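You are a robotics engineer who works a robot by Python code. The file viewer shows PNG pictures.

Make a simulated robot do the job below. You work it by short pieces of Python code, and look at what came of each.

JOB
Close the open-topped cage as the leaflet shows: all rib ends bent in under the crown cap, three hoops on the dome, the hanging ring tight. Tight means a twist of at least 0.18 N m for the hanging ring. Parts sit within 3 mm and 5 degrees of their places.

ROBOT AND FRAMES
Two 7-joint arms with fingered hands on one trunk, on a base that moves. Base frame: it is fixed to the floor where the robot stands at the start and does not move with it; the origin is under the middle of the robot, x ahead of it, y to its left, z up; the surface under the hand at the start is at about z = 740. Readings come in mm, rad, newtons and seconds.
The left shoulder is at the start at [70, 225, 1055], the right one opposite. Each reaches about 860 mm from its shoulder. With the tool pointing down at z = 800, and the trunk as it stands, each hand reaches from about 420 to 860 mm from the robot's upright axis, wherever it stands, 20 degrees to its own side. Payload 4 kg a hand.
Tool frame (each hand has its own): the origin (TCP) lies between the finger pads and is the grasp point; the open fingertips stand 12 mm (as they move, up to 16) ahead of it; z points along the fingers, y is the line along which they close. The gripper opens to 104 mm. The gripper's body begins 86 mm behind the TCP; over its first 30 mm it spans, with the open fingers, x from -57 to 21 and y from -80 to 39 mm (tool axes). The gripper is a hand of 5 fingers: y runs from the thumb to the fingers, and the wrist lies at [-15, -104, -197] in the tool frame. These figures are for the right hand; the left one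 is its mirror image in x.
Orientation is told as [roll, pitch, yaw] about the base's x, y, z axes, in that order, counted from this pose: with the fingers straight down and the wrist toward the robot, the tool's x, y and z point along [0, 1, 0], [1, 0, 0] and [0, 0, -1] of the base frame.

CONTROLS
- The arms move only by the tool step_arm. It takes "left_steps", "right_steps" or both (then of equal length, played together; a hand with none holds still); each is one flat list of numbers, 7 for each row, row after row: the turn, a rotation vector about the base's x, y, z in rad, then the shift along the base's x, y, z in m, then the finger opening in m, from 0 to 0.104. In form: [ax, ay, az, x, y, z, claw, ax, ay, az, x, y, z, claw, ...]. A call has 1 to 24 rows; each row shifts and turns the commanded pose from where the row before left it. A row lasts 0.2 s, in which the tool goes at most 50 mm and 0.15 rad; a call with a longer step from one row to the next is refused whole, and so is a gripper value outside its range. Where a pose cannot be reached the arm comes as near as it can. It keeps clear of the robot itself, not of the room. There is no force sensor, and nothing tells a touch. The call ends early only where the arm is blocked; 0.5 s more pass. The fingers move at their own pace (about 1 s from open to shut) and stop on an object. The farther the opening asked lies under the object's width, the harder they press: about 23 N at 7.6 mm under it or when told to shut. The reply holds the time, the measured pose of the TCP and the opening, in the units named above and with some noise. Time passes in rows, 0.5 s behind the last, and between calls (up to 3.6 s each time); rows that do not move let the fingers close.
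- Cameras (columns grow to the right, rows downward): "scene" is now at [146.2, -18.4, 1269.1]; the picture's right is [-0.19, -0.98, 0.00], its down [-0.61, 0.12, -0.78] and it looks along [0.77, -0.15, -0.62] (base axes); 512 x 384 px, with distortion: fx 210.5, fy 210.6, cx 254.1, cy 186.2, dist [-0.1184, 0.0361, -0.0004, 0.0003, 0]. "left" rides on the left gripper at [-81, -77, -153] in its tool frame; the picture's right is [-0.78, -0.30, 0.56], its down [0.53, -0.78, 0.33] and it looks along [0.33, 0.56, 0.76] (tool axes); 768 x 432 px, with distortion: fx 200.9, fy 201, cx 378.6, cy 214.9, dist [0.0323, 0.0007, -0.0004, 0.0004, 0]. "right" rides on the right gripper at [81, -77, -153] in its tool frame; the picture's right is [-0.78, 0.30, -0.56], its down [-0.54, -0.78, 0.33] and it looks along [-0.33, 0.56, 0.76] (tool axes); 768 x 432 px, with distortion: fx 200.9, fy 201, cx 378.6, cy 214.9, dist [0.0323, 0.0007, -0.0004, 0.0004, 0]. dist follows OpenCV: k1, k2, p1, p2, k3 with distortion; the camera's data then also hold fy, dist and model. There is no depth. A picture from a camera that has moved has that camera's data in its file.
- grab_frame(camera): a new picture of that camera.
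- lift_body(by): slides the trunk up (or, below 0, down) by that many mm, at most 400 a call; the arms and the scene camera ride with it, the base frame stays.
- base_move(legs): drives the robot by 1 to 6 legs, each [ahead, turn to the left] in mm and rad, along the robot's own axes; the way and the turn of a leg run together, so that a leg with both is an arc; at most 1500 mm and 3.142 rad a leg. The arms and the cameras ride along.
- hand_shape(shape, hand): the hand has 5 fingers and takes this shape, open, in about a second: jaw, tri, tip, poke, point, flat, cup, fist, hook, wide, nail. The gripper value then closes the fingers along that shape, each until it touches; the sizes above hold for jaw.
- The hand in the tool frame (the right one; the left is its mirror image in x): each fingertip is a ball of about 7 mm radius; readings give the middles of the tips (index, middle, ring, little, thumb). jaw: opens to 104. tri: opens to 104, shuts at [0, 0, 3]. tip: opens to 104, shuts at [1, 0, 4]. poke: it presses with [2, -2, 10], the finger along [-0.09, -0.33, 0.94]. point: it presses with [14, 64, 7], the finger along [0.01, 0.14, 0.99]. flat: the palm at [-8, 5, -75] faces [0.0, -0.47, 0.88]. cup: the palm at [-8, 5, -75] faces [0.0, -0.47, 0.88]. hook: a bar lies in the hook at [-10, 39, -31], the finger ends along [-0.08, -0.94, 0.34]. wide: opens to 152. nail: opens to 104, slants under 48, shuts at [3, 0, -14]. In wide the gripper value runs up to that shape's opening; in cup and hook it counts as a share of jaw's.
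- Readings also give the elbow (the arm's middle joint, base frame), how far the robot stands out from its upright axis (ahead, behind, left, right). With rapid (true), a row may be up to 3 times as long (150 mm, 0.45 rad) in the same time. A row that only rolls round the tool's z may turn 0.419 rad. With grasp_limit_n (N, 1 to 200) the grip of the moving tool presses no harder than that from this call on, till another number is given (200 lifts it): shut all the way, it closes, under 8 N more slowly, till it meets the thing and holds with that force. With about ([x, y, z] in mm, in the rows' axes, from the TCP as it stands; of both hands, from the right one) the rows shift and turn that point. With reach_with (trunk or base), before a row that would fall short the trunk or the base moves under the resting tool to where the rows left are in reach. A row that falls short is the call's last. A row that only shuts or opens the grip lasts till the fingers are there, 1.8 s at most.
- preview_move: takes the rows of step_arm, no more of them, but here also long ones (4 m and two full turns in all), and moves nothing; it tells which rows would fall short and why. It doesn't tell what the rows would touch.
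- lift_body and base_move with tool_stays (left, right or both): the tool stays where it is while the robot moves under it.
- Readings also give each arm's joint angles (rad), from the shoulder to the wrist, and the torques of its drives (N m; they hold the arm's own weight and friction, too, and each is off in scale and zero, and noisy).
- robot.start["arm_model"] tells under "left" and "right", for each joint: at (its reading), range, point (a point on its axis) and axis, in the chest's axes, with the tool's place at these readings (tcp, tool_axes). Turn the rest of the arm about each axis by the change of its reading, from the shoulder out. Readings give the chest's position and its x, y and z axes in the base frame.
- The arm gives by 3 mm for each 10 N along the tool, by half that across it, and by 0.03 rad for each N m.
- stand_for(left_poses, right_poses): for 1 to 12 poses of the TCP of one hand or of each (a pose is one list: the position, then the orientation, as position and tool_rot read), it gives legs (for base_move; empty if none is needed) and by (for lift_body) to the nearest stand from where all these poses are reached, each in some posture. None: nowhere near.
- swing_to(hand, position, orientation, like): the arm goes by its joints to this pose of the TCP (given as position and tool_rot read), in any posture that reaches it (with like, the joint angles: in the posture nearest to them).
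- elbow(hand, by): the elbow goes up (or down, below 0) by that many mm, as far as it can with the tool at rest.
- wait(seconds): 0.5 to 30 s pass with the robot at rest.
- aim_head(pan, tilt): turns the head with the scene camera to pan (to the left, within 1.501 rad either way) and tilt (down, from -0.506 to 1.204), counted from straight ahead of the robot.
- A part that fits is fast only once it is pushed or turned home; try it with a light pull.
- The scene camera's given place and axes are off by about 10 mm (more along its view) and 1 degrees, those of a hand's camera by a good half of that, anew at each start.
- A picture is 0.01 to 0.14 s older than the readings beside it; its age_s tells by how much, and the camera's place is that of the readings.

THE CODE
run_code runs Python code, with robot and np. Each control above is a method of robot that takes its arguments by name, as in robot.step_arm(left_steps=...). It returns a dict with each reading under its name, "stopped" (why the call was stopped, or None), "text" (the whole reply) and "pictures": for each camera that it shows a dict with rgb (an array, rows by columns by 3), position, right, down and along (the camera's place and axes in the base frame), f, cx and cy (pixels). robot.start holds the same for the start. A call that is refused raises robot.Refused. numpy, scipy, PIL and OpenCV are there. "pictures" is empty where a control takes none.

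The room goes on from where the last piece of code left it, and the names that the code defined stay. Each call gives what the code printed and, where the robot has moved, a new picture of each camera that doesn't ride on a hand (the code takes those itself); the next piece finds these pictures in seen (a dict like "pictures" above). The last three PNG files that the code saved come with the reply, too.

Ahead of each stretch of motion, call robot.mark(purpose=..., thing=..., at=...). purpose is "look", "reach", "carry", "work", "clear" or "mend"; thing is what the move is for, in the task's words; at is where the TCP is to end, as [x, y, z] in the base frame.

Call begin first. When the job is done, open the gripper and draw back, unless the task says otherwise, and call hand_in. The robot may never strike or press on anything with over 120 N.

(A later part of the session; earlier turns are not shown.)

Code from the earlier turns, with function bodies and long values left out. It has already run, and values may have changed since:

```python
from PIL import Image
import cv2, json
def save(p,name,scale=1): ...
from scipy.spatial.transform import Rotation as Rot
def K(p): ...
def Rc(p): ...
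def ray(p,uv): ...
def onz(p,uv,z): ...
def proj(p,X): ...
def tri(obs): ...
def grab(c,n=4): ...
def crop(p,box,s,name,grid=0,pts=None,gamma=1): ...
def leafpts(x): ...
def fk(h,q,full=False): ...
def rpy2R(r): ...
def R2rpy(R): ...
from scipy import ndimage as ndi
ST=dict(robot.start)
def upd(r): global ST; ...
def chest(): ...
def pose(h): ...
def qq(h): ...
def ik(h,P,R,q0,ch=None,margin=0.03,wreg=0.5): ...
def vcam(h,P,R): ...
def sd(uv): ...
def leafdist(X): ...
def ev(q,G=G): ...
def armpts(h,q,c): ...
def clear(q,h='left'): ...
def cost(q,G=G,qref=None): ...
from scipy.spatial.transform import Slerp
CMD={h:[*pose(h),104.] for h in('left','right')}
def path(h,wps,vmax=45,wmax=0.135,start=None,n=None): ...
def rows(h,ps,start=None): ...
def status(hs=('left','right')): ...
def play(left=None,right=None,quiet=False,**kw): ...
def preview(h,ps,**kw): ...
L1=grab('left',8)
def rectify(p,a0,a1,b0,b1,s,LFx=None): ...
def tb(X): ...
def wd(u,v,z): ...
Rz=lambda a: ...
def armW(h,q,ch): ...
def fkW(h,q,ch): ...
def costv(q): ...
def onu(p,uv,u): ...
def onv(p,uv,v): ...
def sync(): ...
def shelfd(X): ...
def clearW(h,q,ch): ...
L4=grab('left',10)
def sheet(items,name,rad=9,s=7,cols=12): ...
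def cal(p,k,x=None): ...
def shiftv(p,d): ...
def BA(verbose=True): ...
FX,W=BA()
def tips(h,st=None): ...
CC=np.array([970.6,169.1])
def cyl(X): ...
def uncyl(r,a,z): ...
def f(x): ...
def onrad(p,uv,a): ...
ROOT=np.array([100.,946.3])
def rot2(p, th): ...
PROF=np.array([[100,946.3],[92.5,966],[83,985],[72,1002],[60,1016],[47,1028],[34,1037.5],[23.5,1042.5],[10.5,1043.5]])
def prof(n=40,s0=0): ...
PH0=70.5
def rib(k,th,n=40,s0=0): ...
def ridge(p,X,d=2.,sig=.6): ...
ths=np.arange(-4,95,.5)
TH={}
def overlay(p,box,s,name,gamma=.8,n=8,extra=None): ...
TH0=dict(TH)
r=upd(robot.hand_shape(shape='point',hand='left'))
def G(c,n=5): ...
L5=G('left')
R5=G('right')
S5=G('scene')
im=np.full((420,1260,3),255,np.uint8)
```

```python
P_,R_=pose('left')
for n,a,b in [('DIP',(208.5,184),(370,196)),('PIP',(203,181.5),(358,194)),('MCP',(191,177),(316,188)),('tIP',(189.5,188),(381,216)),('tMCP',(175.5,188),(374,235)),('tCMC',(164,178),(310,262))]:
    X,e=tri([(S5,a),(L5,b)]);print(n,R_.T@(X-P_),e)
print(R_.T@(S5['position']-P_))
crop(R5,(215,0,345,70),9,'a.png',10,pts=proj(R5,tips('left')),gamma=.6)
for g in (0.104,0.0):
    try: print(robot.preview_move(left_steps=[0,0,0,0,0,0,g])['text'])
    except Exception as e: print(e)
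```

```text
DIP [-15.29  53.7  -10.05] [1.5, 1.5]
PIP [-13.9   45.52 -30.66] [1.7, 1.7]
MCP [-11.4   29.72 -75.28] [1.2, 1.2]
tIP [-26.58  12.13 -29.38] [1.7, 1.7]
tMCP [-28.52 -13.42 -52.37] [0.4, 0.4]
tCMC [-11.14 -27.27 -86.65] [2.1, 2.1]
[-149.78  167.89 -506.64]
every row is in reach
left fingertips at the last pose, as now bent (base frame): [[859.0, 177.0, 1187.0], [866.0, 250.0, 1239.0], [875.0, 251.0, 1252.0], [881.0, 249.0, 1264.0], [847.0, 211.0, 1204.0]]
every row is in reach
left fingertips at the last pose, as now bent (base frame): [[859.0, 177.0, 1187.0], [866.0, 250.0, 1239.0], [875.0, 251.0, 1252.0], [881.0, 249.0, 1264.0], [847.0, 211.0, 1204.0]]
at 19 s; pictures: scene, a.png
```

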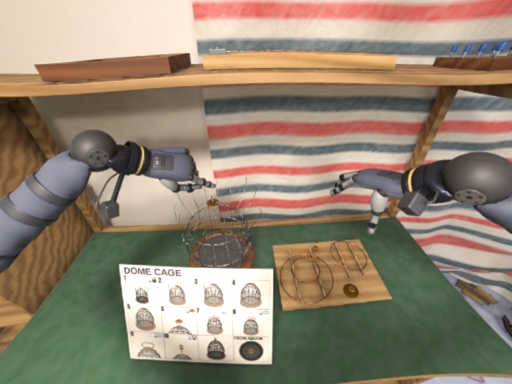

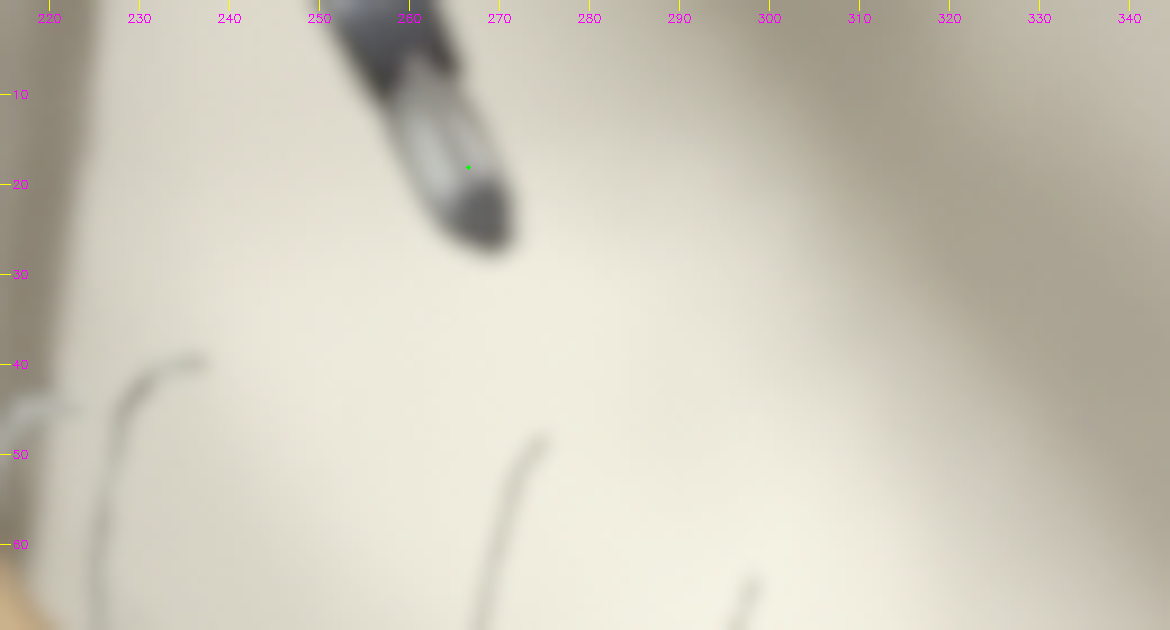

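```python
from scipy.spatial import cKDTree
TIP=np.array([-13,60,2.]);FD=np.array([0,.33,.944])
HP=np.array([[-13,56,-9,8],[-13,51,-20,8],[-13,46,-31,9.5],[-12,41,-45,10],[-12,35,-60,10],[-11,30,-75,13],
[-19,33,-27,8],[-19,39,-26,6],[-23,22,-28,9],[-26,12,-29,11],[-27,0,-41,11],[-26,-13,-52,14],[-18,-20,-70,20],[-11,-27,-87,22],
[8,30,-75,13],[26,28,-77,13],[44,24,-82,13],[9,25,-52,12],[26,23,-55,12],[43,19,-62,12],[9,18,-30,12],[26,16,-34,12],[42,12,-44,12],[10,-5,-37,10],[25,-7,-42,10],[39,-9,-50,10],
[15,5,-95,35],[15,-25,-115,38],[15,-50,-135,42],[15,-75,-160,42],[15,-104,-197,52],[-81,-77,-160,32],[-45,-77,-158,15]],float)
def leafpl():
    l=FX['TL']-FX['TR'];l/=np.linalg.norm(l);u=FX['TR']-FX['BR'];u-=l*(u@l);u/=np.linalg.norm(u);return l,u
ll,lu=leafpl()
def leafd(X):
    d=X-FX['BR'];a=np.clip(d@ll,0,421);b=np.clip(d@lu,0,300);return np.linalg.norm(d-a[...,None]*ll-b[...,None]*lu,axis=-1)
def shelfd(X):
    T=tb(X);return np.hypot(np.maximum(385-T[...,0],0),np.maximum(np.maximum(1402-T[...,2],T[...,2]-1470),0))
def roomd(X): return np.minimum(np.minimum(leafd(X),shelfd(X)),np.minimum(640-tb(X)[...,0],X[...,2]-745))
STUD=uncyl(0,0,np.arange(1040,1068,2.))
def obst(state,skip=None):
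    return cKDTree(np.vstack([rib(k,state[k],50) for k in range(16) if k!=skip]+[uncyl(3,a,np.arange(1040,1068,2.)) for a in range(0,360,60)]+[uncyl(100,np.arange(0,360,3),946)]))
CPT=np.array([38.,1035.2]);CN=np.array([.57,.82]);BALL=CPT+CN*8
def ballp(k,th,off=0,lift=0):
    p=rot2(BALL+CN*lift,th);a=PH0+22.5*k;return uncyl(p[0],a,p[1])+off*np.array([-np.sin(np.radians(a)),np.cos(np.radians(a)),0])
ORDER=[9,10,11,12,13,14,15,1,2,3,4,5,6,7]
ch=chest();SH=ch[0]+ch[1]@[69.8,225,0]
# orientation samples
RS=[]
for yaw in np.arange(-150,61,10):
  for pit in np.arange(-60,31,10):
    for rol in np.arange(-70,71,10): RS.append(rpy2R(np.radians([rol,pit,yaw])))
RS=np.array(RS);D=RS@FD;print(len(RS))
OFF=np.einsum('nij,mj->nmi',RS,HP[:,:3]-TIP)
state=dict(TH0);CAND={}
for k in ORDER:
    a=np.radians(PH0+22.5*k);t=np.array([-np.sin(a),np.cos(a),0]);rr=np.array([np.cos(a),np.sin(a),0]);T=obst(state,k)
    cl=np.full(len(RS),99.);rm=cl+99;own=cl.copy();reach=cl*0;ang=cl*0
    for th in np.linspace(state[k]+4,0,7):
        X=ballp(k,th)+OFF
        dd=T.query(X)[0]-HP[:,3]-1;dd[:,:2]+=5;cl=np.minimum(cl,dd.min(1))
        own=np.minimum(own,(cKDTree(rib(k,min(th,state[k]),60)).query(X[:,2:])[0]-HP[2:,3]-1).min(1))
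        rm=np.minimum(rm,(roomd(X)-HP[:,3]).min(1));reach=np.maximum(reach,np.linalg.norm(X[:,30]-SH,axis=1))
        n2=rot2(ROOT+CN,th)-ROOT;n=rr*n2[0]+[0,0,n2[1]]
        ang=np.maximum(ang,np.degrees(np.arctan2(D@n,np.abs(D@t))))
    cross=np.abs(D@t)
    ok=(cl>7)&(own>3)&(rm>25)&(reach<628)&(ang<32)
    cost=2*np.maximum(.6-cross,0)**2*10+(np.maximum(ang-10,0)/20)**2+(np.maximum(14-cl,0)/7)**2+(np.maximum(8-own,0)/5)**2+(np.maximum(reach-600,0)/25)**2
    CAND[k]=(ok,cost,cl,own,cross,ang,reach)
    i=np.argmin(np.where(ok,cost,1e9));print(k,ok.sum(),np.degrees(R2rpy(RS[i])),*[round(float(v[i]),2) for v in CAND[k][1:]])
    state[k]=5.
```

```text
3300
9 110 [ 50.  30. -80.] 0.0 14.03 8.77 0.72 8.77 591.41
10 4 [ 30. -10. -20.] 1.85 7.13 16.24 0.66 19.62 620.21
11 0 [ -70.  -60. -150.] 359.63 -8.39 -5.17 0.15 0.0 1059.88
12 0 [ -70.  -60. -150.] 337.81 -10.26 1.05 0.24 0.0 1048.08
13 6 [-30.  30.  20.] 0.42 12.72 10.21 0.49 0.0 609.15
14 3 [-20.  30.  50.] 1.81 10.34 6.09 0.36 13.26 611.35
15 77 [  50.   30. -130.] 0.02 13.11 19.14 0.72 9.76 585.51
1 438 [  40.   30. -110.] 0.0 15.38 22.24 0.59 0.0 485.88
2 975 [  70.   20. -100.] 0.0 22.19 30.62 0.61 0.0 388.96
3 388 [ 60.  30. -80.] 0.0 21.78 24.36 0.61 0.0 403.54
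4 577 [ 50.  30. -50.] 0.0 16.29 22.47 0.63 0.0 476.73
5 860 [ 60.  20. -30.] 0.0 14.76 29.14 0.6 0.0 501.76
6 907 [ 70.  20. -10.] 0.0 22.19 30.51 0.61 0.0 591.77
7 549 [-30. -30.  40.] 0.17 11.34 26.94 0.56 0.0 539.87
at 19 s; pictures: none, as the robot has not moved
```

```python
MIR=np.array([-1,1,1.])
def samples(h):
    o=[]
    for yaw in np.arange(-150,81,10):
      for pit in np.arange(-60,51,10):
        for rol in np.arange(-80,81,10):
            sg=1 if h=='left' else -1
            o.append(Rz(-.344)@rpy2R(np.radians([sg*rol,pit,sg*(yaw+20)])))
    return np.array(o)
RSS={h:samples(h) for h in('left','right')}
def evalrib(h,k,state,th,SHp,RS=None):
    RS=RSS[h] if RS is None else RS;m=1 if h=='left' else MIR
    OFF=np.einsum('nij,mj->nmi',RS,(HP[:,:3]-TIP)*m);D=RS@FD
    a=np.radians(PH0+22.5*k);t=np.array([-np.sin(a),np.cos(a),0]);rr=np.array([np.cos(a),np.sin(a),0]);T=obst(state,k)
    X=ballp(k,th)+OFF
    dd=T.query(X,distance_upper_bound=80)[0]-HP[:,3]-1;dd[:,:2]+=5;cl=dd.min(1)
    own=(cKDTree(rib(k,min(th,state[k]),60)).query(X[:,2:],distance_upper_bound=80)[0]-HP[2:,3]-1).min(1)
    rm=(roomd(X)-HP[:,3]).min(1);reach=np.linalg.norm(X[:,30]-SHp,axis=1)
    n2=rot2(ROOT+CN,th)-ROOT;n=rr*n2[0]+[0,0,n2[1]]
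    ang=np.degrees(np.arctan2(D@n,np.abs(D@t)));cross=np.abs(D@t)
    ok=(cl>7)&(own>3)&(rm>25)&(reach<628)&(ang<32)
    cost=2*np.maximum(.6-cross,0)**2*10+(np.maximum(ang-10,0)/20)**2+(np.maximum(14-cl,0)/7)**2+(np.maximum(8-own,0)/5)**2+(np.maximum(reach-600,0)/25)**2
    return ok,cost,cl,own,cross,ang,reach,rm
for h,dh in(('right',0),('left',0),('left',-.35),('left',-.6)):
    print(h,dh);SHp=ch[0]+Rz(dh)@ch[1]@[69.8,225 if h=='left' else -225,0]
    state=dict(TH0)
    for k in ORDER[:7]:
        E=[evalrib(h,k,state,th,SHp) for th in (state[k]+4,state[k]/2,0)]
        i=np.argmin(np.where(E[0][0],E[0][1],1e9))
        print(k,[int(e[0].sum()) for e in E],int((E[0][0]&E[1][0]&E[2][0]).sum()),np.degrees(R2rpy(RSS[h][i])).round(),*[round(float(v[i]),2) for v in E[0][1:]])
        state[k]=5.
```

```text
right 0
9 [994, 1162, 872] 408 [-50.  40. 110.] 0.0 64.08 19.85 0.73 9.85 595.73 101.02
10 [398, 844, 430] 81 [ 20. -30.  10.] 0.0 73.34 23.07 0.79 5.45 599.77 74.05
11 [89, 407, 208] 3 [ 80.  40. -40.] 0.0 35.93 18.81 0.93 10.06 600.64 46.9
12 [7, 167, 60] 0 [ 70.  20. -30.] 1.34 16.4 11.04 0.84 24.01 623.1 44.04
13 [0, 76, 27] 0 [ 80. -60. 110.] 418.79 51.3 38.7 0.02 -89.0 1107.44 -194.79
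14 [0, 87, 117] 0 [ 80. -60. 110.] 432.5 64.57 39.07 0.39 -66.86 1119.39 -177.42
15 [0, 152, 261] 0 [ 80. -60. 110.] 393.66 inf 36.03 0.7 -44.78 1096.02 -128.17
left 0
9 [259, 776, 805] 152 [ 70.  50. -90.] 0.0 41.46 17.53 0.89 9.4 578.48 129.79
10 [52, 558, 483] 4 [ 70.   0. -50.] 0.07 12.17 23.84 0.94 11.35 597.86 77.07
11 [11, 431, 408] 0 [ 50. -10. -30.] 1.0 31.36 18.12 0.8 23.93 617.86 47.98
12 [0, 420, 446] 0 [ -80.  -60. -150.] 314.26 65.47 39.07 0.37 -68.23 1042.41 -213.53
13 [38, 544, 524] 14 [-40.  40.  30.] 0.02 12.97 12.87 0.64 3.61 597.0 64.64
14 [52, 593, 571] 22 [-30.  50.  80.] 0.3 14.26 6.99 0.61 20.19 593.41 78.61
15 [833, 1001, 697] 164 [  50.   50. -150.] 0.0 57.76 21.19 0.77 7.19 572.51 86.53
left -0.35
9 [637, 1311, 1219] 336 [  40.   50. -100.] 0.0 61.65 13.84 0.67 2.49 569.6 85.67
10 [316, 1089, 952] 87 [ 60.  40. -60.] 0.0 73.41 13.23 0.81 4.75 593.19 65.93
11 [166, 905, 855] 32 [ 80. -10. -30.] 0.0 14.96 25.24 0.98 9.4 589.24 47.57
12 [112, 842, 815] 21 [ 40.  10. -10.] 0.09 38.43 7.03 0.63 11.69 605.59 40.98
13 [188, 933, 842] 92 [-30.  50.  40.] 0.0 16.5 12.29 0.63 -8.49 568.28 32.26
14 [259, 948, 861] 96 [  70.   40. -150.] 0.0 17.01 25.06 0.89 4.84 590.2 75.63
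15 [1146, 1503, 1109] 322 [  40.   30. -150.] 0.0 inf 20.98 0.6 -1.7 582.88 78.56
left -0.6
9 [951, 1634, 1432] 523 [  40.   50. -100.] 0.0 61.65 13.84 0.67 2.49 513.44 85.67
10 [571, 1402, 1157] 207 [ 30.  50. -90.] 0.0 59.57 9.26 0.6 7.5 597.21 34.3
11 [321, 1173, 1027] 71 [ 50.  30. -40.] 0.0 54.8 10.46 0.72 5.67 566.28 29.82
12 [183, 1039, 958] 30 [ 70.  30. -20.] 0.0 56.06 16.13 0.89 9.54 586.03 25.86
13 [252, 1087, 951] 111 [ 40.  30. -10.] 0.0 46.35 11.84 0.61 0.79 590.53 29.05
14 [379, 1097, 937] 138 [  60.   30. -150.] 0.0 20.59 23.52 0.82 5.34 589.18 68.92
15 [1251, 1690, 1239] 398 [  50.   20. -150.] 0.0 inf 26.85 0.66 -19.6 590.85 103.96
at 19 s; pictures: none, as the robot has not moved
```

```python
DH=-.42
chP=(ch[0],Rz(DH)@ch[1]);SHp=chP[0]+chP[1]@[69.8,225,0]
RS=RSS['left'];Q=Rot.from_matrix(RS).as_quat()
state=dict(TH0);nodes=[]
for k in ORDER:
    for th in (state[k]+4,state[k]/2,0):
        e=evalrib('left',k,state,th,SHp);idx=np.where(e[0]&(e[1]<3))[0]
        idx=idx[np.argsort(e[1][idx])[:1500]]
        nodes.append((k,th,idx,e[1][idx]+.15*np.maximum(RS[idx][:,2,2]+.6,0)*10,e))
    state[k]=5.
q0=Rot.from_matrix(Rz(DH)@pose('left')[1]).as_quat()
qd=lambda A,B:np.degrees(2*np.arccos(np.clip(np.abs(A@B.T),0,1)))
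acc=nodes[0][3]+qd(Q[nodes[0][2]],q0[None])[:,0]/60;back=[]
for j in range(1,len(nodes)):
    d=qd(Q[nodes[j][2]],Q[nodes[j-1][2]]);w=(d/45+(d/35)**2) if j%3 else (d/50+(d/70)**2)
    M=acc[None]+w;back.append(M.argmin(1));acc=M.min(1)+nodes[j][3]
i=acc.argmin();sel=[i]
for b in back[::-1]: i=b[i];sel.append(i)
sel=sel[::-1];print(acc.min());q=qq('left');KEY=[]
for (k,th,idx,c_,e),i in zip(nodes,sel):
    n=idx[i];R_=RS[n];q,er=ik('left',ballp(k,th)-R_@TIP,R_,q,chP);KEY.append((k,th,R_))
    print(k,th,np.degrees(R2rpy(R_)).round(),[round(float(v[n]),1) for v in e[1:]],q,round(er,1))
```

```text
12.91981939599757
9 73.0 [ 40.  10. -50.] [0.0, 37.1, 14.6, 0.6, 3.4, 487.3, 130.7] [ 1.24  0.59 -1.16  1.54  0.49 -1.71  0.32] 0.0
9 34.5 [ 40.  10. -50.] [0.0, 49.2, 22.2, 0.6, -37.7, 434.7, 112.7] [ 1.22  0.79 -1.1   1.78  0.56 -1.78  0.31] 0.0
9 0 [ 40.  10. -50.] [0.0, 15.8, 30.7, 0.6, -51.2, 390.5, 123.5] [ 1.14  0.99 -1.08  1.96  0.6  -1.73  0.34] 0.0
10 73.5 [ 40.  20. -40.] [0.0, 51.9, 8.9, 0.6, 6.1, 575.1, 66.4] [ 1.36  0.45 -1.17  1.04  0.57 -1.7   0.15] 0.0
10 34.75 [ 40.  20. -40.] [0.0, 56.8, 21.3, 0.6, -38.6, 511.9, 76.3] [ 1.34  0.66 -1.14  1.42  0.64 -1.86  0.21] 0.0
10 0 [ 40.  20. -40.] [0.4, 9.4, 30.7, 0.6, -52.9, 452.3, 97.8] [ 1.25  0.84 -1.11  1.7   0.68 -1.91  0.3 ] 0.0
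11 65.0 [ 40.  20. -30.] [0.0, 45.2, 7.4, 0.6, 6.4, 595.7, 37.6] [ 1.41  0.47 -1.18  0.89  0.58 -1.69  0.17] 0.0
11 30.5 [ 40.  20. -30.] [0.0, 45.5, 21.2, 0.6, -32.9, 532.8, 76.0] [ 1.38  0.67 -1.19  1.31  0.66 -1.88  0.3 ] 0.0
11 0 [ 40.  20. -20.] [0.5, 9.2, 30.5, 0.6, -52.0, 498.4, 92.0] [ 1.44  0.76 -1.37  1.49  0.84 -1.98  0.61] 0.0
12 58.0 [ 40.  20. -20.] [0.0, 40.9, 7.8, 0.6, 9.7, 598.9, 33.6] [ 1.52  0.56 -1.41  0.86  0.77 -1.69  0.3 ] 0.0
12 27.0 [ 40.  30. -20.] [0.0, 44.6, 20.6, 0.6, -35.8, 581.2, 63.0] [ 1.54  0.61 -1.38  1.    0.88 -1.9   0.26] 0.0
12 0 [ 40.  30. -20.] [0.6, 8.4, 28.1, 0.6, -48.7, 533.2, 78.6] [ 1.5   0.73 -1.39  1.31  0.95 -1.98  0.44] 0.0
13 51.5 [ 40.  30. -20.] [0.0, 43.8, 7.4, 0.6, 10.8, 603.9, 36.2] [ 1.56  0.63 -1.44  0.81  0.89 -1.76  0.12] 0.0
13 23.75 [ 40.  30. -20.] [0.0, 35.5, 13.8, 0.6, -24.8, 560.4, 63.6] [ 1.55  0.73 -1.41  1.14  0.93 -1.9   0.29] 0.0
13 0 [ 30.  40. -30.] [0.7, 8.5, 26.5, 0.5, -51.0, 555.1, 60.1] [ 1.51  0.77 -1.35  1.18  1.1  -1.94  0.21] 0.0
14 61.0 [ 20. -10. -90.] [0.1, 14.2, 17.2, 0.6, 16.6, 574.2, 58.9] [ 0.87  1.25 -0.7   1.05  1.96 -1.02 -1.37] 0.0
14 28.5 [  30.    0. -100.] [0.1, 12.4, 19.7, 0.5, -19.6, 513.0, 100.8] [ 0.86  1.36 -0.73  1.41  1.78 -0.95 -1.27] 0.0
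14 0 [  30.    0. -100.] [0.3, 10.4, 26.9, 0.5, -45.9, 467.4, 122.3] [ 0.79  1.44 -0.78  1.63  1.71 -0.81 -1.09] 0.0
15 62.0 [  30.    0. -100.] [0.0, inf, 19.6, 0.6, 7.0, 536.7, 106.5] [ 0.74  1.47 -0.73  1.28  2.04 -0.94 -1.56] 0.0
15 29.0 [  40.   10. -100.] [0.0, 35.7, 21.2, 0.6, -17.9, 455.1, 99.1] [ 0.74  1.55 -0.73  1.69  1.59 -0.8  -1.16] 0.0
15 0 [  40.   20. -100.] [0.2, 11.7, 25.9, 0.5, -42.2, 421.5, 99.2] [ 0.85  1.39 -0.75  1.83  1.23 -1.08 -0.89] 0.0
1 52.5 [ 40.  30. -90.] [0.0, 29.0, 20.9, 0.6, 0.9, 361.5, 115.2] [ 0.83  1.7  -0.81  2.07  1.22 -1.14 -0.7 ] 0.0
1 24.25 [ 40.  30. -90.] [0.0, 13.1, 23.9, 0.6, -31.0, 373.2, 97.0] [ 0.93  1.47 -0.78  2.03  1.12 -1.36 -0.66] 0.0
1 0 [ 40.  30. -90.] [0.0, 14.2, 29.4, 0.6, -45.6, 386.8, 100.1] [ 0.96  1.3  -0.82  1.97  1.01 -1.44 -0.62] 0.0
2 52.5 [ 40.  30. -80.] [0.0, 37.9, 23.7, 0.6, -11.5, 305.7, 100.7] [ 0.95  1.65 -0.88  2.28  1.1  -1.38 -0.33] 0.0
2 24.25 [ 40.  30. -80.] [0.0, 51.6, 26.0, 0.6, -38.4, 341.7, 117.5] [ 1.03  1.41 -0.87  2.15  1.03 -1.55 -0.37] 0.0
2 0 [ 40.  30. -80.] [0.0, 19.7, 30.8, 0.6, -49.1, 373.0, 108.6] [ 1.05  1.25 -0.91  2.03  0.94 -1.58 -0.38] 0.0
3 78.0 [ 40.  30. -70.] [0.0, 48.4, 17.1, 0.6, 10.7, 236.7, 45.0] [ 0.78  1.52 -0.77  2.48  0.99 -1.66  0.06] 6.4
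3 37.0 [ 40.  30. -60.] [0.0, 35.7, 23.3, 0.6, -30.5, 314.1, 105.5] [ 1.    1.21 -0.8   2.25  0.94 -1.97  0.06] 0.0
3 0 [ 40.  30. -60.] [0.0, 19.8, 31.0, 0.6, -49.9, 380.6, 109.5] [ 1.06  1.06 -0.88  2.    0.81 -1.91 -0.05] 0.0
4 69.5 [ 40.  30. -40.] [0.0, 50.0, 18.9, 0.6, 5.9, 296.2, 57.6] [ 1.74  1.03 -1.73  2.31  1.26 -1.98  0.88] 0.0
4 32.75 [ 40.  30. -40.] [0.0, 19.3, 24.7, 0.6, -35.8, 357.4, 110.3] [ 1.78  1.02 -1.72  2.09  1.23 -1.93  0.65] 0.0
4 0 [ 40.  30. -40.] [0.0, 19.9, 31.2, 0.6, -50.7, 413.1, 99.7] [ 1.75  0.97 -1.75  1.87  1.15 -1.82  0.51] 0.0
5 57.5 [ 40.  30. -20.] [0.0, 33.1, 23.5, 0.6, -12.7, 394.3, 87.5] [ 1.83  0.74 -1.83  1.94  1.5  -1.98  1.16] 0.0
5 26.75 [ 40.  30. -20.] [0.0, 30.1, 26.6, 0.6, -41.5, 429.7, 92.4] [ 1.86  0.78 -1.85  1.8   1.42 -1.95  0.95] 0.0
5 0 [ 40.  30. -20.] [0.0, 19.9, 31.4, 0.6, -51.6, 462.0, 85.1] [ 1.83  0.8  -1.89  1.66  1.34 -1.87  0.81] 0.0
6 62.0 [ 40.  40. -10.] [0.0, 31.5, 22.2, 0.6, -7.8, 496.9, 84.1] [ 1.79  0.53 -1.83  1.49  1.67 -1.98  1.05] 0.0
6 29.0 [ 40.  40. -10.] [0.0, 57.5, 26.2, 0.6, -38.7, 513.5, 57.0] [ 1.83  0.61 -1.86  1.41  1.61 -1.98  0.87] 0.0
6 0 [ 40.  40. -10.] [0.0, 20.2, 31.4, 0.6, -49.7, 531.5, 72.3] [ 1.81  0.65 -1.9   1.31  1.54 -1.92  0.73] 0.0
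7 76.5 [40. 40.  0.] [0.0, inf, 16.5, 0.6, -0.7, 576.5, 89.6] [ 1.71  0.3  -1.84  1.03  1.67 -1.98  1.  ] 0.0
7 36.25 [40. 40.  0.] [0.0, 72.7, 26.1, 0.6, -43.6, 567.4, 56.8] [ 1.81  0.44 -1.91  1.09  1.69 -1.98  0.89] 0.0
7 0 [40. 40.  0.] [0.0, 16.9, 32.3, 0.6, -54.9, 564.4, 72.3] [ 1.81  0.56 -1.95  1.12  1.63 -1.93  0.79] 0.0
at 19 s; pictures: none, as the robot has not moved
```

```python
WR=np.array([15,-104,-197.]);AX7=np.array([0,.6019,.7986])
def wristang(SHp,Wp,R,side=1,sw=np.radians(12)):
    v=Wp-SHp;d=np.linalg.norm(v,axis=-1,keepdims=True);e=v/d;d=np.minimum(d,640)
    a=(330**2-311**2+d*d)/(2*d);hh=np.sqrt(np.maximum(330**2-a*a,0))
    l=np.cross([0,0,1.],e);l/=np.linalg.norm(l,axis=-1,keepdims=True);up=np.cross(e,l)
    E=SHp+a*e+hh*(side*l*np.cos(sw)-up*np.sin(sw));f=Wp-E;f/=np.linalg.norm(f,axis=-1,keepdims=True)
    return np.arccos(np.clip(np.sum(f*(R@AX7),-1),-1,1))
state=dict(TH0);nodes=[]
for k in ORDER:
    for th in (state[k]+4,state[k]/2,0):
        e=evalrib('left',k,state,th,SHp);wa=wristang(SHp,ballp(k,th)+RS@(WR-TIP),RS)
        c_=e[1]+(np.maximum(wa-1.65,0)/.15)**2+(np.maximum(310-e[6],0)/25)**2+1.5*np.maximum(RS[:,2,2]+.6,0)+(np.maximum(45-e[7],0)/15)**2
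        idx=np.where(e[0]&(c_<4))[0];idx=idx[np.argsort(c_[idx])[:1500]]
        nodes.append((k,th,idx,c_[idx],e+(wa,)))
    state[k]=5.
acc=nodes[0][3]+qd(Q[nodes[0][2]],q0[None])[:,0]/60;back=[]
for j in range(1,len(nodes)):
    d=qd(Q[nodes[j][2]],Q[nodes[j-1][2]]);w=(d/45+(d/35)**2) if j%3 else (d/50+(d/70)**2)
    M=acc[None]+w;back.append(M.argmin(1));acc=M.min(1)+nodes[j][3]
i=acc.argmin();sel=[i]
for b in back[::-1]: i=b[i];sel.append(i)
sel=sel[::-1];print(acc.min());q=qq('left');KEY=[]
for (k,th,idx,c_,e),i in zip(nodes,sel):
    n=idx[i];R_=RS[n];q,er=ik('left',ballp(k,th)-R_@TIP,R_,(q+qq('left'))/2,chP);KEY.append((k,th,R_))
    print(k,th,np.degrees(R2rpy(R_)).round(),[round(float(v[n]),1) for v in e[1:]],q,round(er,1))
```

```text
18.186044609891592
9 73.0 [ 40.  20. -60.] [0.0, 47.7, 9.3, 0.6, 3.1, 506.0, 106.0, 1.6] [ 1.32  0.6  -1.21  1.45  0.66 -1.66  0.07] 0.0
9 34.5 [ 40.  20. -60.] [0.0, 60.1, 21.9, 0.6, -40.6, 456.1, 84.3, 1.6] [ 1.31  0.79 -1.14  1.69  0.73 -1.73  0.06] 0.0
9 0 [ 40.  20. -60.] [0.0, 16.2, 30.9, 0.6, -53.8, 412.9, 108.0, 1.6] [ 1.21  0.99 -1.09  1.87  0.75 -1.7   0.07] 0.0
10 73.5 [ 40.  20. -50.] [0.1, 48.1, 7.3, 0.6, 14.8, 556.8, 68.0, 1.5] [ 1.37  0.54 -1.21  1.17  0.64 -1.61  0.05] 0.0
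10 34.75 [ 40.  20. -50.] [0.0, 51.1, 19.7, 0.6, -31.2, 494.3, 76.4, 1.7] [ 1.35  0.74 -1.17  1.51  0.7  -1.75  0.11] 0.0
10 0 [ 40.  20. -50.] [0.6, 8.6, 29.1, 0.6, -49.4, 435.8, 100.6, 1.7] [ 1.24  0.92 -1.12  1.77  0.72 -1.79  0.18] 0.0
11 65.0 [ 50.  20. -40.] [0.1, 49.9, 7.9, 0.7, 14.5, 569.0, 45.6, 1.6] [ 1.4   0.55 -1.29  1.09  0.53 -1.64  0.06] 0.0
11 30.5 [ 40.  20. -50.] [0.0, 36.7, 13.7, 0.6, -18.7, 497.1, 76.0, 1.6] [ 1.34  0.82 -1.15  1.5   0.71 -1.69  0.04] 0.0
11 0 [ 40.  20. -50.] [1.0, 7.1, 23.7, 0.6, -43.8, 440.7, 97.8, 1.7] [ 1.24  0.95 -1.11  1.75  0.73 -1.75  0.15] 0.0
12 58.0 [ 50.  20. -30.] [0.3, 41.7, 7.4, 0.7, 20.7, 573.5, 40.4, 1.6] [ 1.41  0.61 -1.28  1.06  0.54 -1.71  0.11] 0.0
12 27.0 [ 40.  30. -50.] [0.0, 37.8, 9.9, 0.6, -16.1, 526.5, 63.0, 1.7] [ 1.4   0.81 -1.19  1.34  0.8  -1.75 -0.13] 0.0
12 0 [ 30.  40. -70.] [1.0, 7.8, 24.0, 0.5, -48.6, 514.2, 60.1, 1.7] [ 1.39  0.87 -1.18  1.41  0.99 -1.78 -0.38] 0.0
13 51.5 [  50.   20. -140.] [0.9, 10.9, 16.0, 0.6, 26.0, 606.1, 43.8, 1.2] [ 1.17  0.96 -0.65  0.79  1.67 -1.35 -2.46] 0.0
13 23.75 [  50.   20. -140.] [0.0, 12.5, 19.0, 0.6, -4.7, 553.5, 93.1, 1.1] [ 1.    1.13 -0.67  1.18  1.77 -1.23 -2.25] 0.0
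13 0 [  50.   20. -140.] [0.0, 17.7, 24.4, 0.6, -29.2, 511.0, 111.8, 1.1] [ 0.88  1.25 -0.71  1.42  1.84 -1.08 -2.15] 0.0
14 61.0 [  50.   20. -140.] [0.1, 21.6, 20.4, 0.7, 12.0, 605.9, 61.1, 1.3] [ 1.12  1.07 -0.69  0.79  1.8  -1.36 -2.55] 0.0
14 28.5 [  40.   30. -140.] [0.0, 13.9, 19.3, 0.6, -14.9, 539.1, 62.8, 1.2] [ 1.14  1.18 -0.83  1.27  1.59 -1.33 -2.07] 0.0
14 0 [  40.   30. -140.] [0.0, 17.7, 26.7, 0.6, -42.4, 495.1, 78.6, 1.2] [ 1.08  1.24 -0.88  1.5   1.59 -1.22 -1.9 ] 0.0
15 62.0 [  40.   30. -140.] [0.0, inf, 19.0, 0.6, 8.1, 553.5, 78.6, 1.3] [ 1.08  1.3  -0.83  1.18  1.72 -1.3  -2.27] 0.0
15 29.0 [  40.   30. -140.] [0.0, 45.6, 23.6, 0.6, -30.1, 514.7, 62.8, 1.2] [ 1.1   1.31 -0.86  1.4   1.68 -1.27 -2.06] 0.0
15 0 [  40.   30. -140.] [0.0, 14.7, 30.0, 0.6, -46.9, 483.0, 78.6, 1.2] [ 1.07  1.31 -0.9   1.56  1.62 -1.19 -1.89] 0.0
1 52.5 [  40.   40. -120.] [0.0, 34.7, 24.9, 0.6, -16.5, 383.4, 98.7, 1.3] [ 1.08  1.67 -1.01  1.99  1.4  -1.12 -1.39] 0.0
1 24.25 [  40.   40. -120.] [0.0, 14.8, 26.9, 0.6, -39.8, 393.3, 81.1, 1.3] [ 1.14  1.49 -0.99  1.95  1.3  -1.26 -1.3 ] 0.0
1 0 [  40.   40. -120.] [0.0, 23.4, 31.2, 0.6, -48.8, 405.0, 86.0, 1.3] [ 1.15  1.35 -1.02  1.9   1.21 -1.3  -1.23] 0.0
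2 52.5 [  40.   40. -120.] [0.1, 40.2, 28.7, 0.5, -38.4, 331.6, 112.2, 1.3] [ 1.14  1.71 -1.07  2.18  1.34 -1.15 -1.23] 0.0
2 24.25 [  40.   40. -120.] [0.1, 55.5, 29.8, 0.5, -54.0, 363.1, 99.3, 1.4] [ 1.16  1.51 -1.02  2.06  1.28 -1.28 -1.19] 0.0
2 0 [  40.   40. -120.] [0.1, 20.3, 32.7, 0.5, -58.3, 390.9, 92.6, 1.3] [ 1.16  1.35 -1.03  1.96  1.19 -1.31 -1.18] 0.0
3 78.0 [  50.    0. -150.] [0.1, inf, 26.2, 0.5, -29.9, 430.9, 46.1, 1.3] [ 1.49  1.82 -1.77  1.79  2.63 -1.02 -2.67] 0.0
3 37.0 [  50.    0. -150.] [0.1, 63.9, 30.3, 0.5, -54.4, 469.1, 92.0, 1.3] [ 1.33  1.64 -1.49  1.62  2.62 -1.06 -2.55] 0.0
3 0 [  50.    0. -150.] [0.2, 11.4, 32.3, 0.5, -57.3, 519.5, 125.9, 1.3] [ 1.05  1.41 -1.15  1.38  2.53 -1.11 -2.52] 0.0
4 69.5 [  50.   10. -140.] [0.0, 73.4, 24.8, 0.6, -31.3, 334.1, 53.4, 0.9] [ 1.2   1.85 -1.43  2.17  2.22 -0.58 -2.16] 0.0
4 32.75 [  50.   10. -140.] [0.0, 51.8, 29.8, 0.6, -52.6, 393.1, 99.1, 1.0] [ 1.23  1.69 -1.33  1.95  2.22 -0.73 -2.12] 0.0
4 0 [  50.   10. -140.] [0.2, 11.0, 32.5, 0.6, -56.3, 452.0, 110.4, 1.0] [ 1.09  1.52 -1.18  1.7   2.23 -0.8  -2.2 ] 0.0
5 57.5 [  50.   20. -140.] [0.0, 61.8, 19.7, 0.6, -27.3, 322.7, 87.2, 0.9] [ 1.08  1.61 -1.14  2.21  1.63 -0.71 -1.55] 0.0
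5 26.75 [  50.   20. -140.] [0.0, 53.0, 28.6, 0.6, -45.0, 378.8, 121.4, 1.0] [ 1.08  1.55 -1.08  2.    1.79 -0.79 -1.76] 0.0
5 0 [  50.   20. -140.] [0.4, 9.5, 31.6, 0.6, -50.1, 427.2, 117.7, 1.0] [ 1.03  1.48 -1.04  1.81  1.87 -0.83 -1.94] 0.0
6 62.0 [  40.   30. -140.] [0.0, 64.6, 11.9, 0.6, -13.2, 353.9, 111.8, 1.2] [ 1.18  1.2  -1.05  2.1   1.31 -1.22 -1.2 ] 0.0
6 29.0 [  40.   30. -140.] [0.0, 52.8, 24.5, 0.6, -44.3, 392.8, 84.5, 1.2] [ 1.17  1.26 -0.99  1.95  1.44 -1.21 -1.41] 0.0
6 0 [  40.   30. -140.] [0.4, 9.7, 31.0, 0.6, -53.9, 429.3, 83.3, 1.2] [ 1.12  1.28 -0.98  1.8   1.5  -1.16 -1.6 ] 0.0
7 76.5 [  40.   40. -130.] [0.0, inf, 8.5, 0.6, 5.6, 397.4, 126.1, 1.4] [ 1.27  0.86 -1.17  1.93  1.01 -1.47 -0.96] 0.0
7 36.25 [  40.   40. -130.] [0.0, 62.4, 21.5, 0.6, -38.3, 401.8, 83.3, 1.4] [ 1.3   1.03 -1.1   1.91  1.14 -1.44 -1.13] 0.0
7 0 [  40.   40. -130.] [0.4, 9.4, 30.8, 0.6, -51.9, 414.5, 83.3, 1.3] [ 1.23  1.17 -1.08  1.86  1.2  -1.32 -1.29] 0.0
at 19 s; pictures: none, as the robot has not moved
```

```python
robot.mark(purpose='reach',thing='rib ends of the cage',at=list(ballp(9,75)-KEY[0][2]@TIP))
r=upd(robot.base_move(legs=[[0,DH]],tool_stays='both'));print(r['stopped'],ST['robot x, y, heading'],ST['chest position'])
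status();sync();print(ST['left_elbow'],ST['right_elbow'],ST['left_fingertips'])
L6=G('left');R6=G('right')
overlay(L6,(385,150,665,375),4,'a.png');overlay(R6,(155,25,375,230),4,'b.png')
```

```text
None [287.9, 284.7, -0.759] [291.3, 281.6, 1254.6]
left [ 888.1  233.3 1193.8] [ 0.72 -0.06 -1.92] g 0.2 err [1.2 1.5 1.1] [-1.  3.  2.] q [ 1.03  1.78 -0.78  2.18  1.82 -0.75 -0.94]
right [ 656.8  -91.1 1176.3] [ 0.   -0.26  0.11] g 103.8 err [ 1.3 -0.8  0.1] [ 2. -4. -1.] q [ 1.29  0.6  -0.94  1.98 -1.96  1.25 -2.75]
[688.9, 661.1, 1296.4] [268.0, -244.9, 1188.5] [[-13.2, 58.6, 3.3], [10.2, -7.0, -57.8], [25.7, -9.9, -62.0], [36.9, -9.4, -66.6], [-16.8, 30.3, -26.6]]
at 24 s; pictures: scene, a.png, b.png
```

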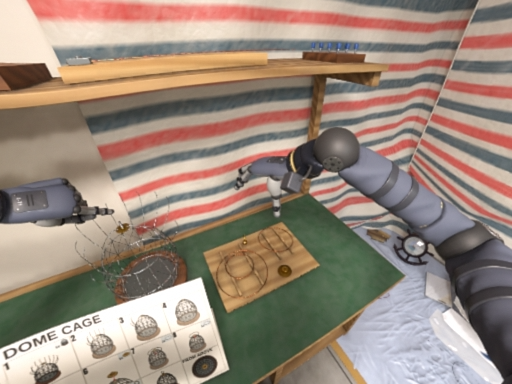

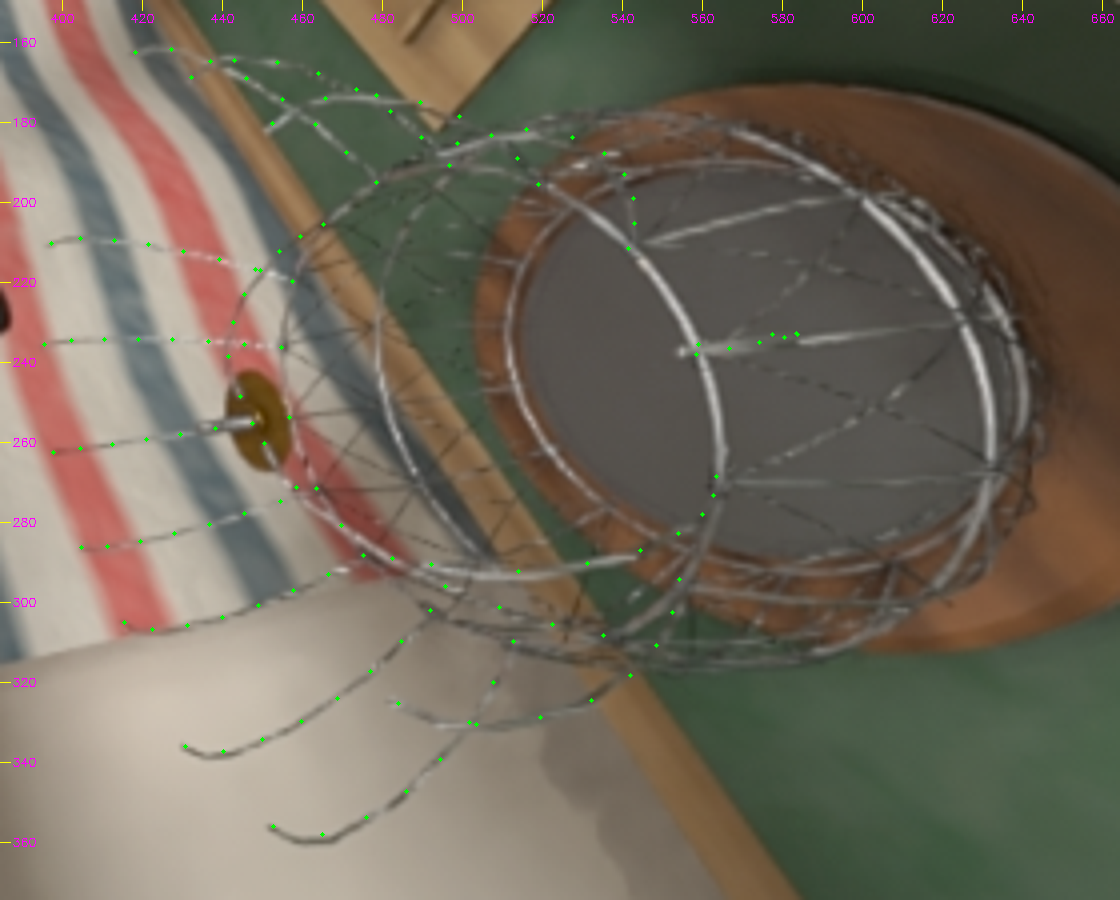

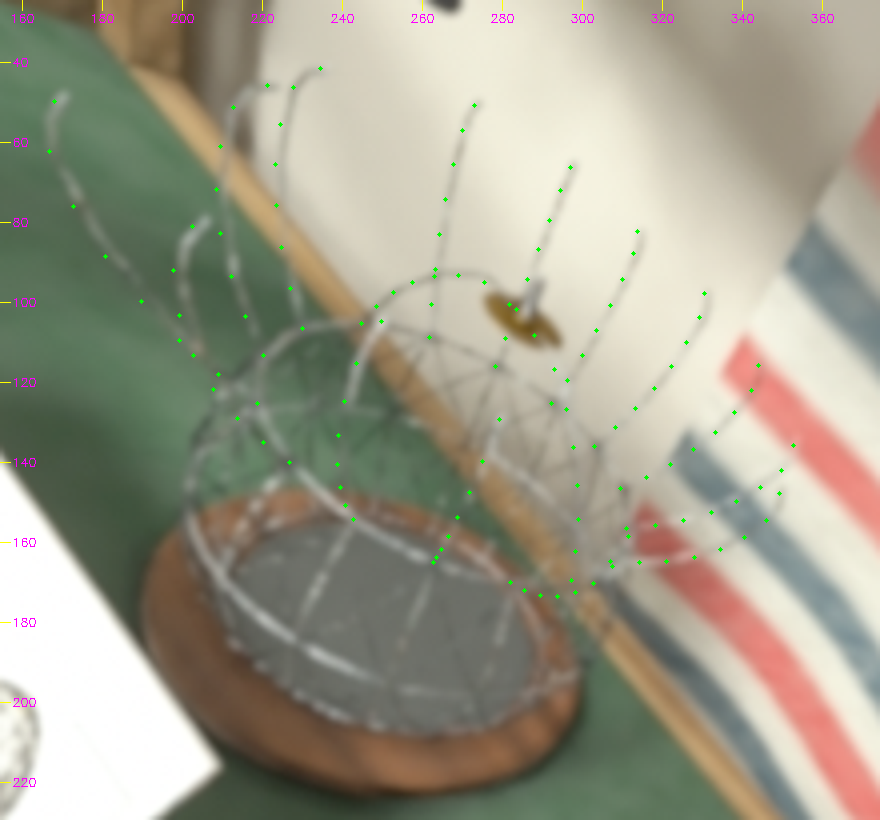

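```python
def sl(A,B,t): return Rot.from_rotvec(Rot.from_matrix(B@A.T).as_rotvec()*t).as_matrix()@A
def tp(B,R): return (np.array(B)-R@TIP,R,104)
def otherpts(h):
    o='right' if h=='left' else 'left';return armW(o,qq(o),chest())
def check(ps,state,skip=None,h='left',pr=False):
    T=obst(state,skip);q=qq(h);Xo,ro=otherpts(h);out=[]
    H=np.vstack([np.r_[TIP,7],HP])
    for P,R,g in ps:
        X=P+H[:,:3]@R.T;d=T.query(X)[0]-H[:,3]-1;q,e=ik(h,P,R,q)
        Xa,ra=armW(h,q,chest())
        out.append([d.min(),d.argmin(),(roomd(X)-H[:,3]).min(),(roomd(Xa[-4:])-ra[-4:]).min(),(np.linalg.norm(X[:,None]-Xo,axis=2)-H[:,3:]-ro).min(),e,q[5]])
    out=np.array(out)
    if pr:print(out.round(1))
    print('min rib %.1f (part %d,row %d) room %.0f arm %.0f other %.0f ikerr %.1f q6 %.2f n=%d'%(out[:,0].min(),out[out[:,0].argmin(),1],out[:,0].argmin(),out[:,2].min(),out[:,3].min(),out[:,4].min(),out[:,5].max(),np.abs(out[:,6]).max(),len(ps)))
def spline(h,wps,v=35,w=.12,tip=TIP,start=None,ease=True):
    """smooth curve of the point `tip` through wps [(point,R,grip)]"""
    from scipy.interpolate import PchipInterpolator
    P0,R0_,g0=start or CMD[h];B=[P0+R0_@tip];Rs=[R0_];gs=[g0]
    for wp in wps:
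        B.append(np.array(wp[0],float));Rs.append(Rs[-1] if len(wp)<2 or wp[1] is None else wp[1]);gs.append(gs[-1] if len(wp)<3 or wp[2] is None else wp[2])
    B=np.array(B);dt=[max(np.linalg.norm(B[i+1]-B[i])/v,Rot.from_matrix(Rs[i+1]@Rs[i].T).magnitude()/w,.05) for i in range(len(wps))]
    T=np.r_[0,np.cumsum(dt)];f=PchipInterpolator(T,B);S=Slerp(T,Rot.from_matrix(Rs))
    n=max(1,int(np.ceil(T[-1]-1e-6)))
    while True:
        ts=np.linspace(0,T[-1],n+1)[1:]
        if ease and n>=3: ts=np.r_[ts[:-1],T[-1]-.3*T[-1]/n,T[-1]]
        ps=[(f(t)-S(t).as_matrix()@tip,S(t).as_matrix(),float(np.interp(t,T,gs))) for t in ts]
        a=np.array(rows(h,ps,start)).reshape(-1,7)
        if np.linalg.norm(a[:,3:6],axis=1).max()<.049 and np.linalg.norm(a[:,:3],axis=1).max()<.148:return ps
        n+=1
RA=KEY[0][2]
b=ballp(9,TH[9]+5,2)
ps=spline('left',[(uncyl(120,-100,1150),sl(CMD['left'][1],RA,.8)),(b+uncyl(12,-87,55)-np.r_[CC,0],RA),(b,RA)])
check(ps,TH);print(preview('left',ps))
```

```text
min rib 6.7 (part 21,row 11) room 25 arm 64 other 65 ikerr 0.0 q6 1.78 n=12
every row is in reach
left fingertips at the last pose, as now bent (base frame): [[982.0, -5.0, 1027.0], [942.0, 19.0, 1107.0], [951.0, 23.0, 1120.0], [958.0, 22.0, 1131.0], [953.0, 0.0, 1056.0]]
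at 24 s; pictures: scene
```

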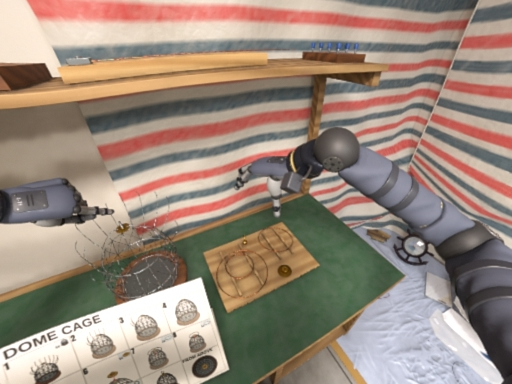

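```python
ps=spline('left',[(uncyl(125,-105,1122),sl(CMD['left'][1],RA,.75)),(b+uncyl(14,-87,45)-np.r_[CC,0],RA),(b,RA)])
check(ps,TH,pr=True)
```

```text
[[ 99.6   0.  107.  160.7 268.4   0.   -0.9]
 [ 97.1   0.  101.7 149.4 258.4   0.   -1.1]
 [ 92.7   0.   96.7 137.1 241.5   0.   -1.3]
 [ 89.5   0.   88.5 124.8 224.3   0.   -1.4]
 [ 86.6  10.   77.5 112.9 206.7   0.   -1.6]
 [ 81.9  10.   65.8 101.9 173.1   0.   -1.7]
 [ 59.2   0.   54.7  92.3 132.9   0.   -1.7]
 [ 31.8   0.   46.4  84.   96.1   0.   -1.7]
 [ 25.2   0.   52.7  85.1  72.    0.   -1.7]
 [ 19.7   0.   73.7 101.3  64.4   0.   -1.7]
 [ 12.2   0.   96.4 120.9  72.3   0.   -1.7]
 [  6.7  21.  107.  119.1  78.6   0.   -1.7]]
min rib 6.7 (part 21,row 11) room 46 arm 84 other 64 ikerr 0.0 q6 1.72 n=12
at 24 s; pictures: none, as the robot has not moved
```

```python
robot.mark(purpose='reach',thing='first rib end, right side',at=list(ps[-1][0]))
play(left=ps)
L7=G('left');R7=G('right');S7=G('scene')
print(ST['left_fingertips'],ST['left_elbow'],cyl(tips('left')[0]),cyl(b))
def box(p,X,m=15):
    uv=proj(p,X);H,Wd=p['rgb'].shape[:2];return (int(max(0,uv[:,0].min()-m)),int(max(0,uv[:,1].min()-m)),int(min(Wd,uv[:,0].max()+m)),int(min(H,uv[:,1].max()+m)))
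def cagev(p,name,n=8,m=15,extra=None,gamma=.8,size=1200):
    X=np.vstack([rib(k,TH[k],6) for k in range(16)]+([extra] if extra is not None else []));bx=box(p,X,m);s=max(1,int(size/max(bx[2]-bx[0],bx[3]-bx[1])))
    if n: overlay(p,bx,s,name,gamma,n,extra)
    else: crop(p,bx,s,name,20,gamma=gamma)
cagev(L7,'a.png',extra=tips('left')[:1]);cagev(R7,'b.png',extra=tips('left')[:1],m=30)
```

```text
left [ 963.1   43.2 1056.2] [ 0.7   0.35 -1.05] g 0.2 err [ 0.54 -0.45 -1.44] [ 2. -2. -5.] q [ 1.24  0.56 -1.07  1.43  0.56 -1.7  -0.01]
[[-13.2, 58.6, 3.3], [10.2, -7.0, -57.8], [25.7, -9.9, -62.0], [36.9, -9.4, -66.6], [-16.8, 30.3, -26.6]] [806.5, 321.7, 1168.3] [ 174.62  -86.29 1025.74] [ 175.94  -86.35 1027.83]
at 26 s; pictures: scene, a.png, b.png
```

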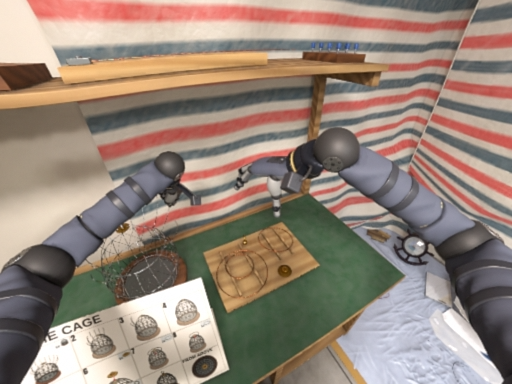

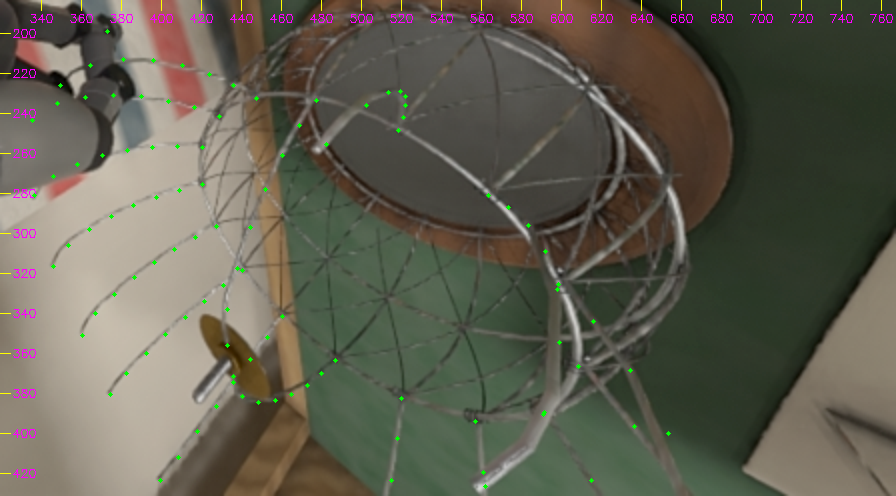

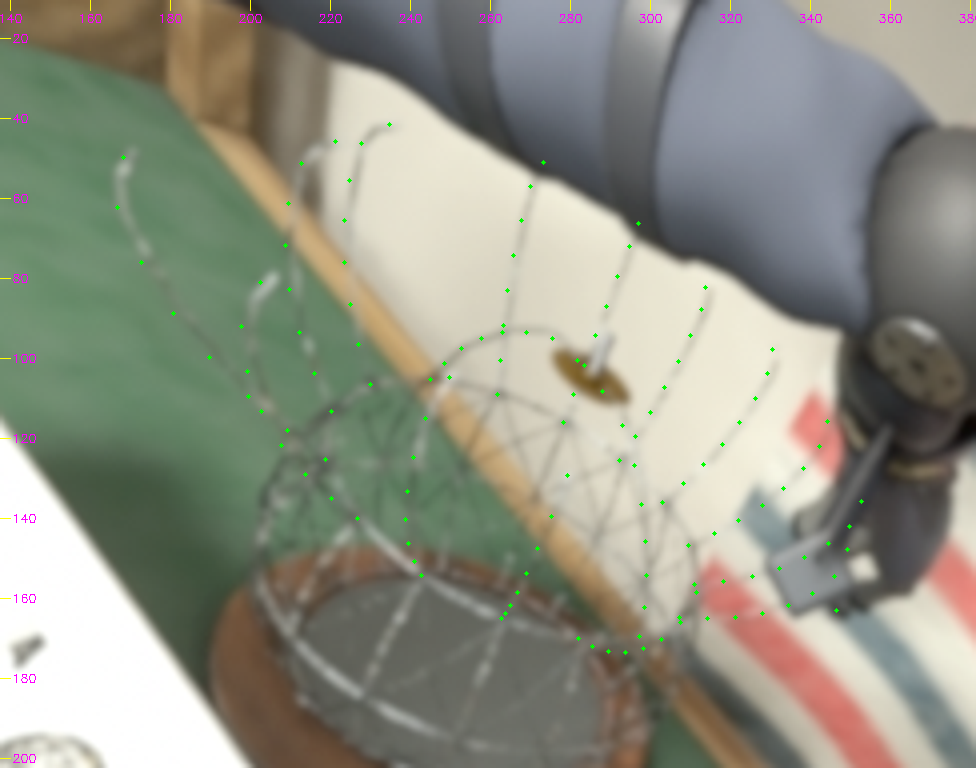

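```python
def stroke(k,th0,th1,R0_,R1_,dth=11,off0=2,off1=1):
    n=max(1,int(np.ceil((th0-th1)/dth)))
    return [tp(ballp(k,th0+(th1-th0)*t,off0+(off1-off0)*t),sl(R0_,R1_,t)) for t in np.linspace(0,1,n+1)[1:]]
def fitrib(k,views,lo=-4,hi=85,s0=20):
    ths=np.arange(lo,hi,.25);sc=np.array([[ridge(p,rib(k,t,70,s0),d=2.5).mean() for t in ths] for p in views])
    return ths[sc.argmax(1)],(sc.max(1)*100).round(1)
robot.mark(purpose='work',thing='first rib end, right side',at=list(tp(ballp(9,0),RA)[0]))
play(left=stroke(9,74,30,RA,RA,off1=1.5))
L8=G('left');R8=G('right');print(ST['left_fingertips'],ST['left_joint torques'])
print(fitrib(9,[L8,R8],10,60));TH[9]=30
cagev(L8,'a.png',extra=tips('left')[:1]);cagev(R8,'b.png',extra=tips('left')[:1],m=30)
```

```text
left [ 957.1  121.5 1088.2] [ 0.69  0.35 -1.05] g 95.9 err [-0.88  0.03  0.7 ] [-1.  4. -4.] q [ 1.2   0.78 -0.99  1.71  0.65 -1.78 -0.02]
[[-14.6, 65.7, -3.0], [10.2, -7.0, -57.8], [25.7, -9.9, -62.0], [36.9, -9.4, -66.6], [-16.8, 30.3, -26.6]] [16.87, 3.94, 7.29, 0.74, -0.93, -0.41, -0.11]
(array([33.75, 33.25]), array([6.3, 2.7], dtype=float32))
at 28 s; pictures: scene, a.png, b.png
```

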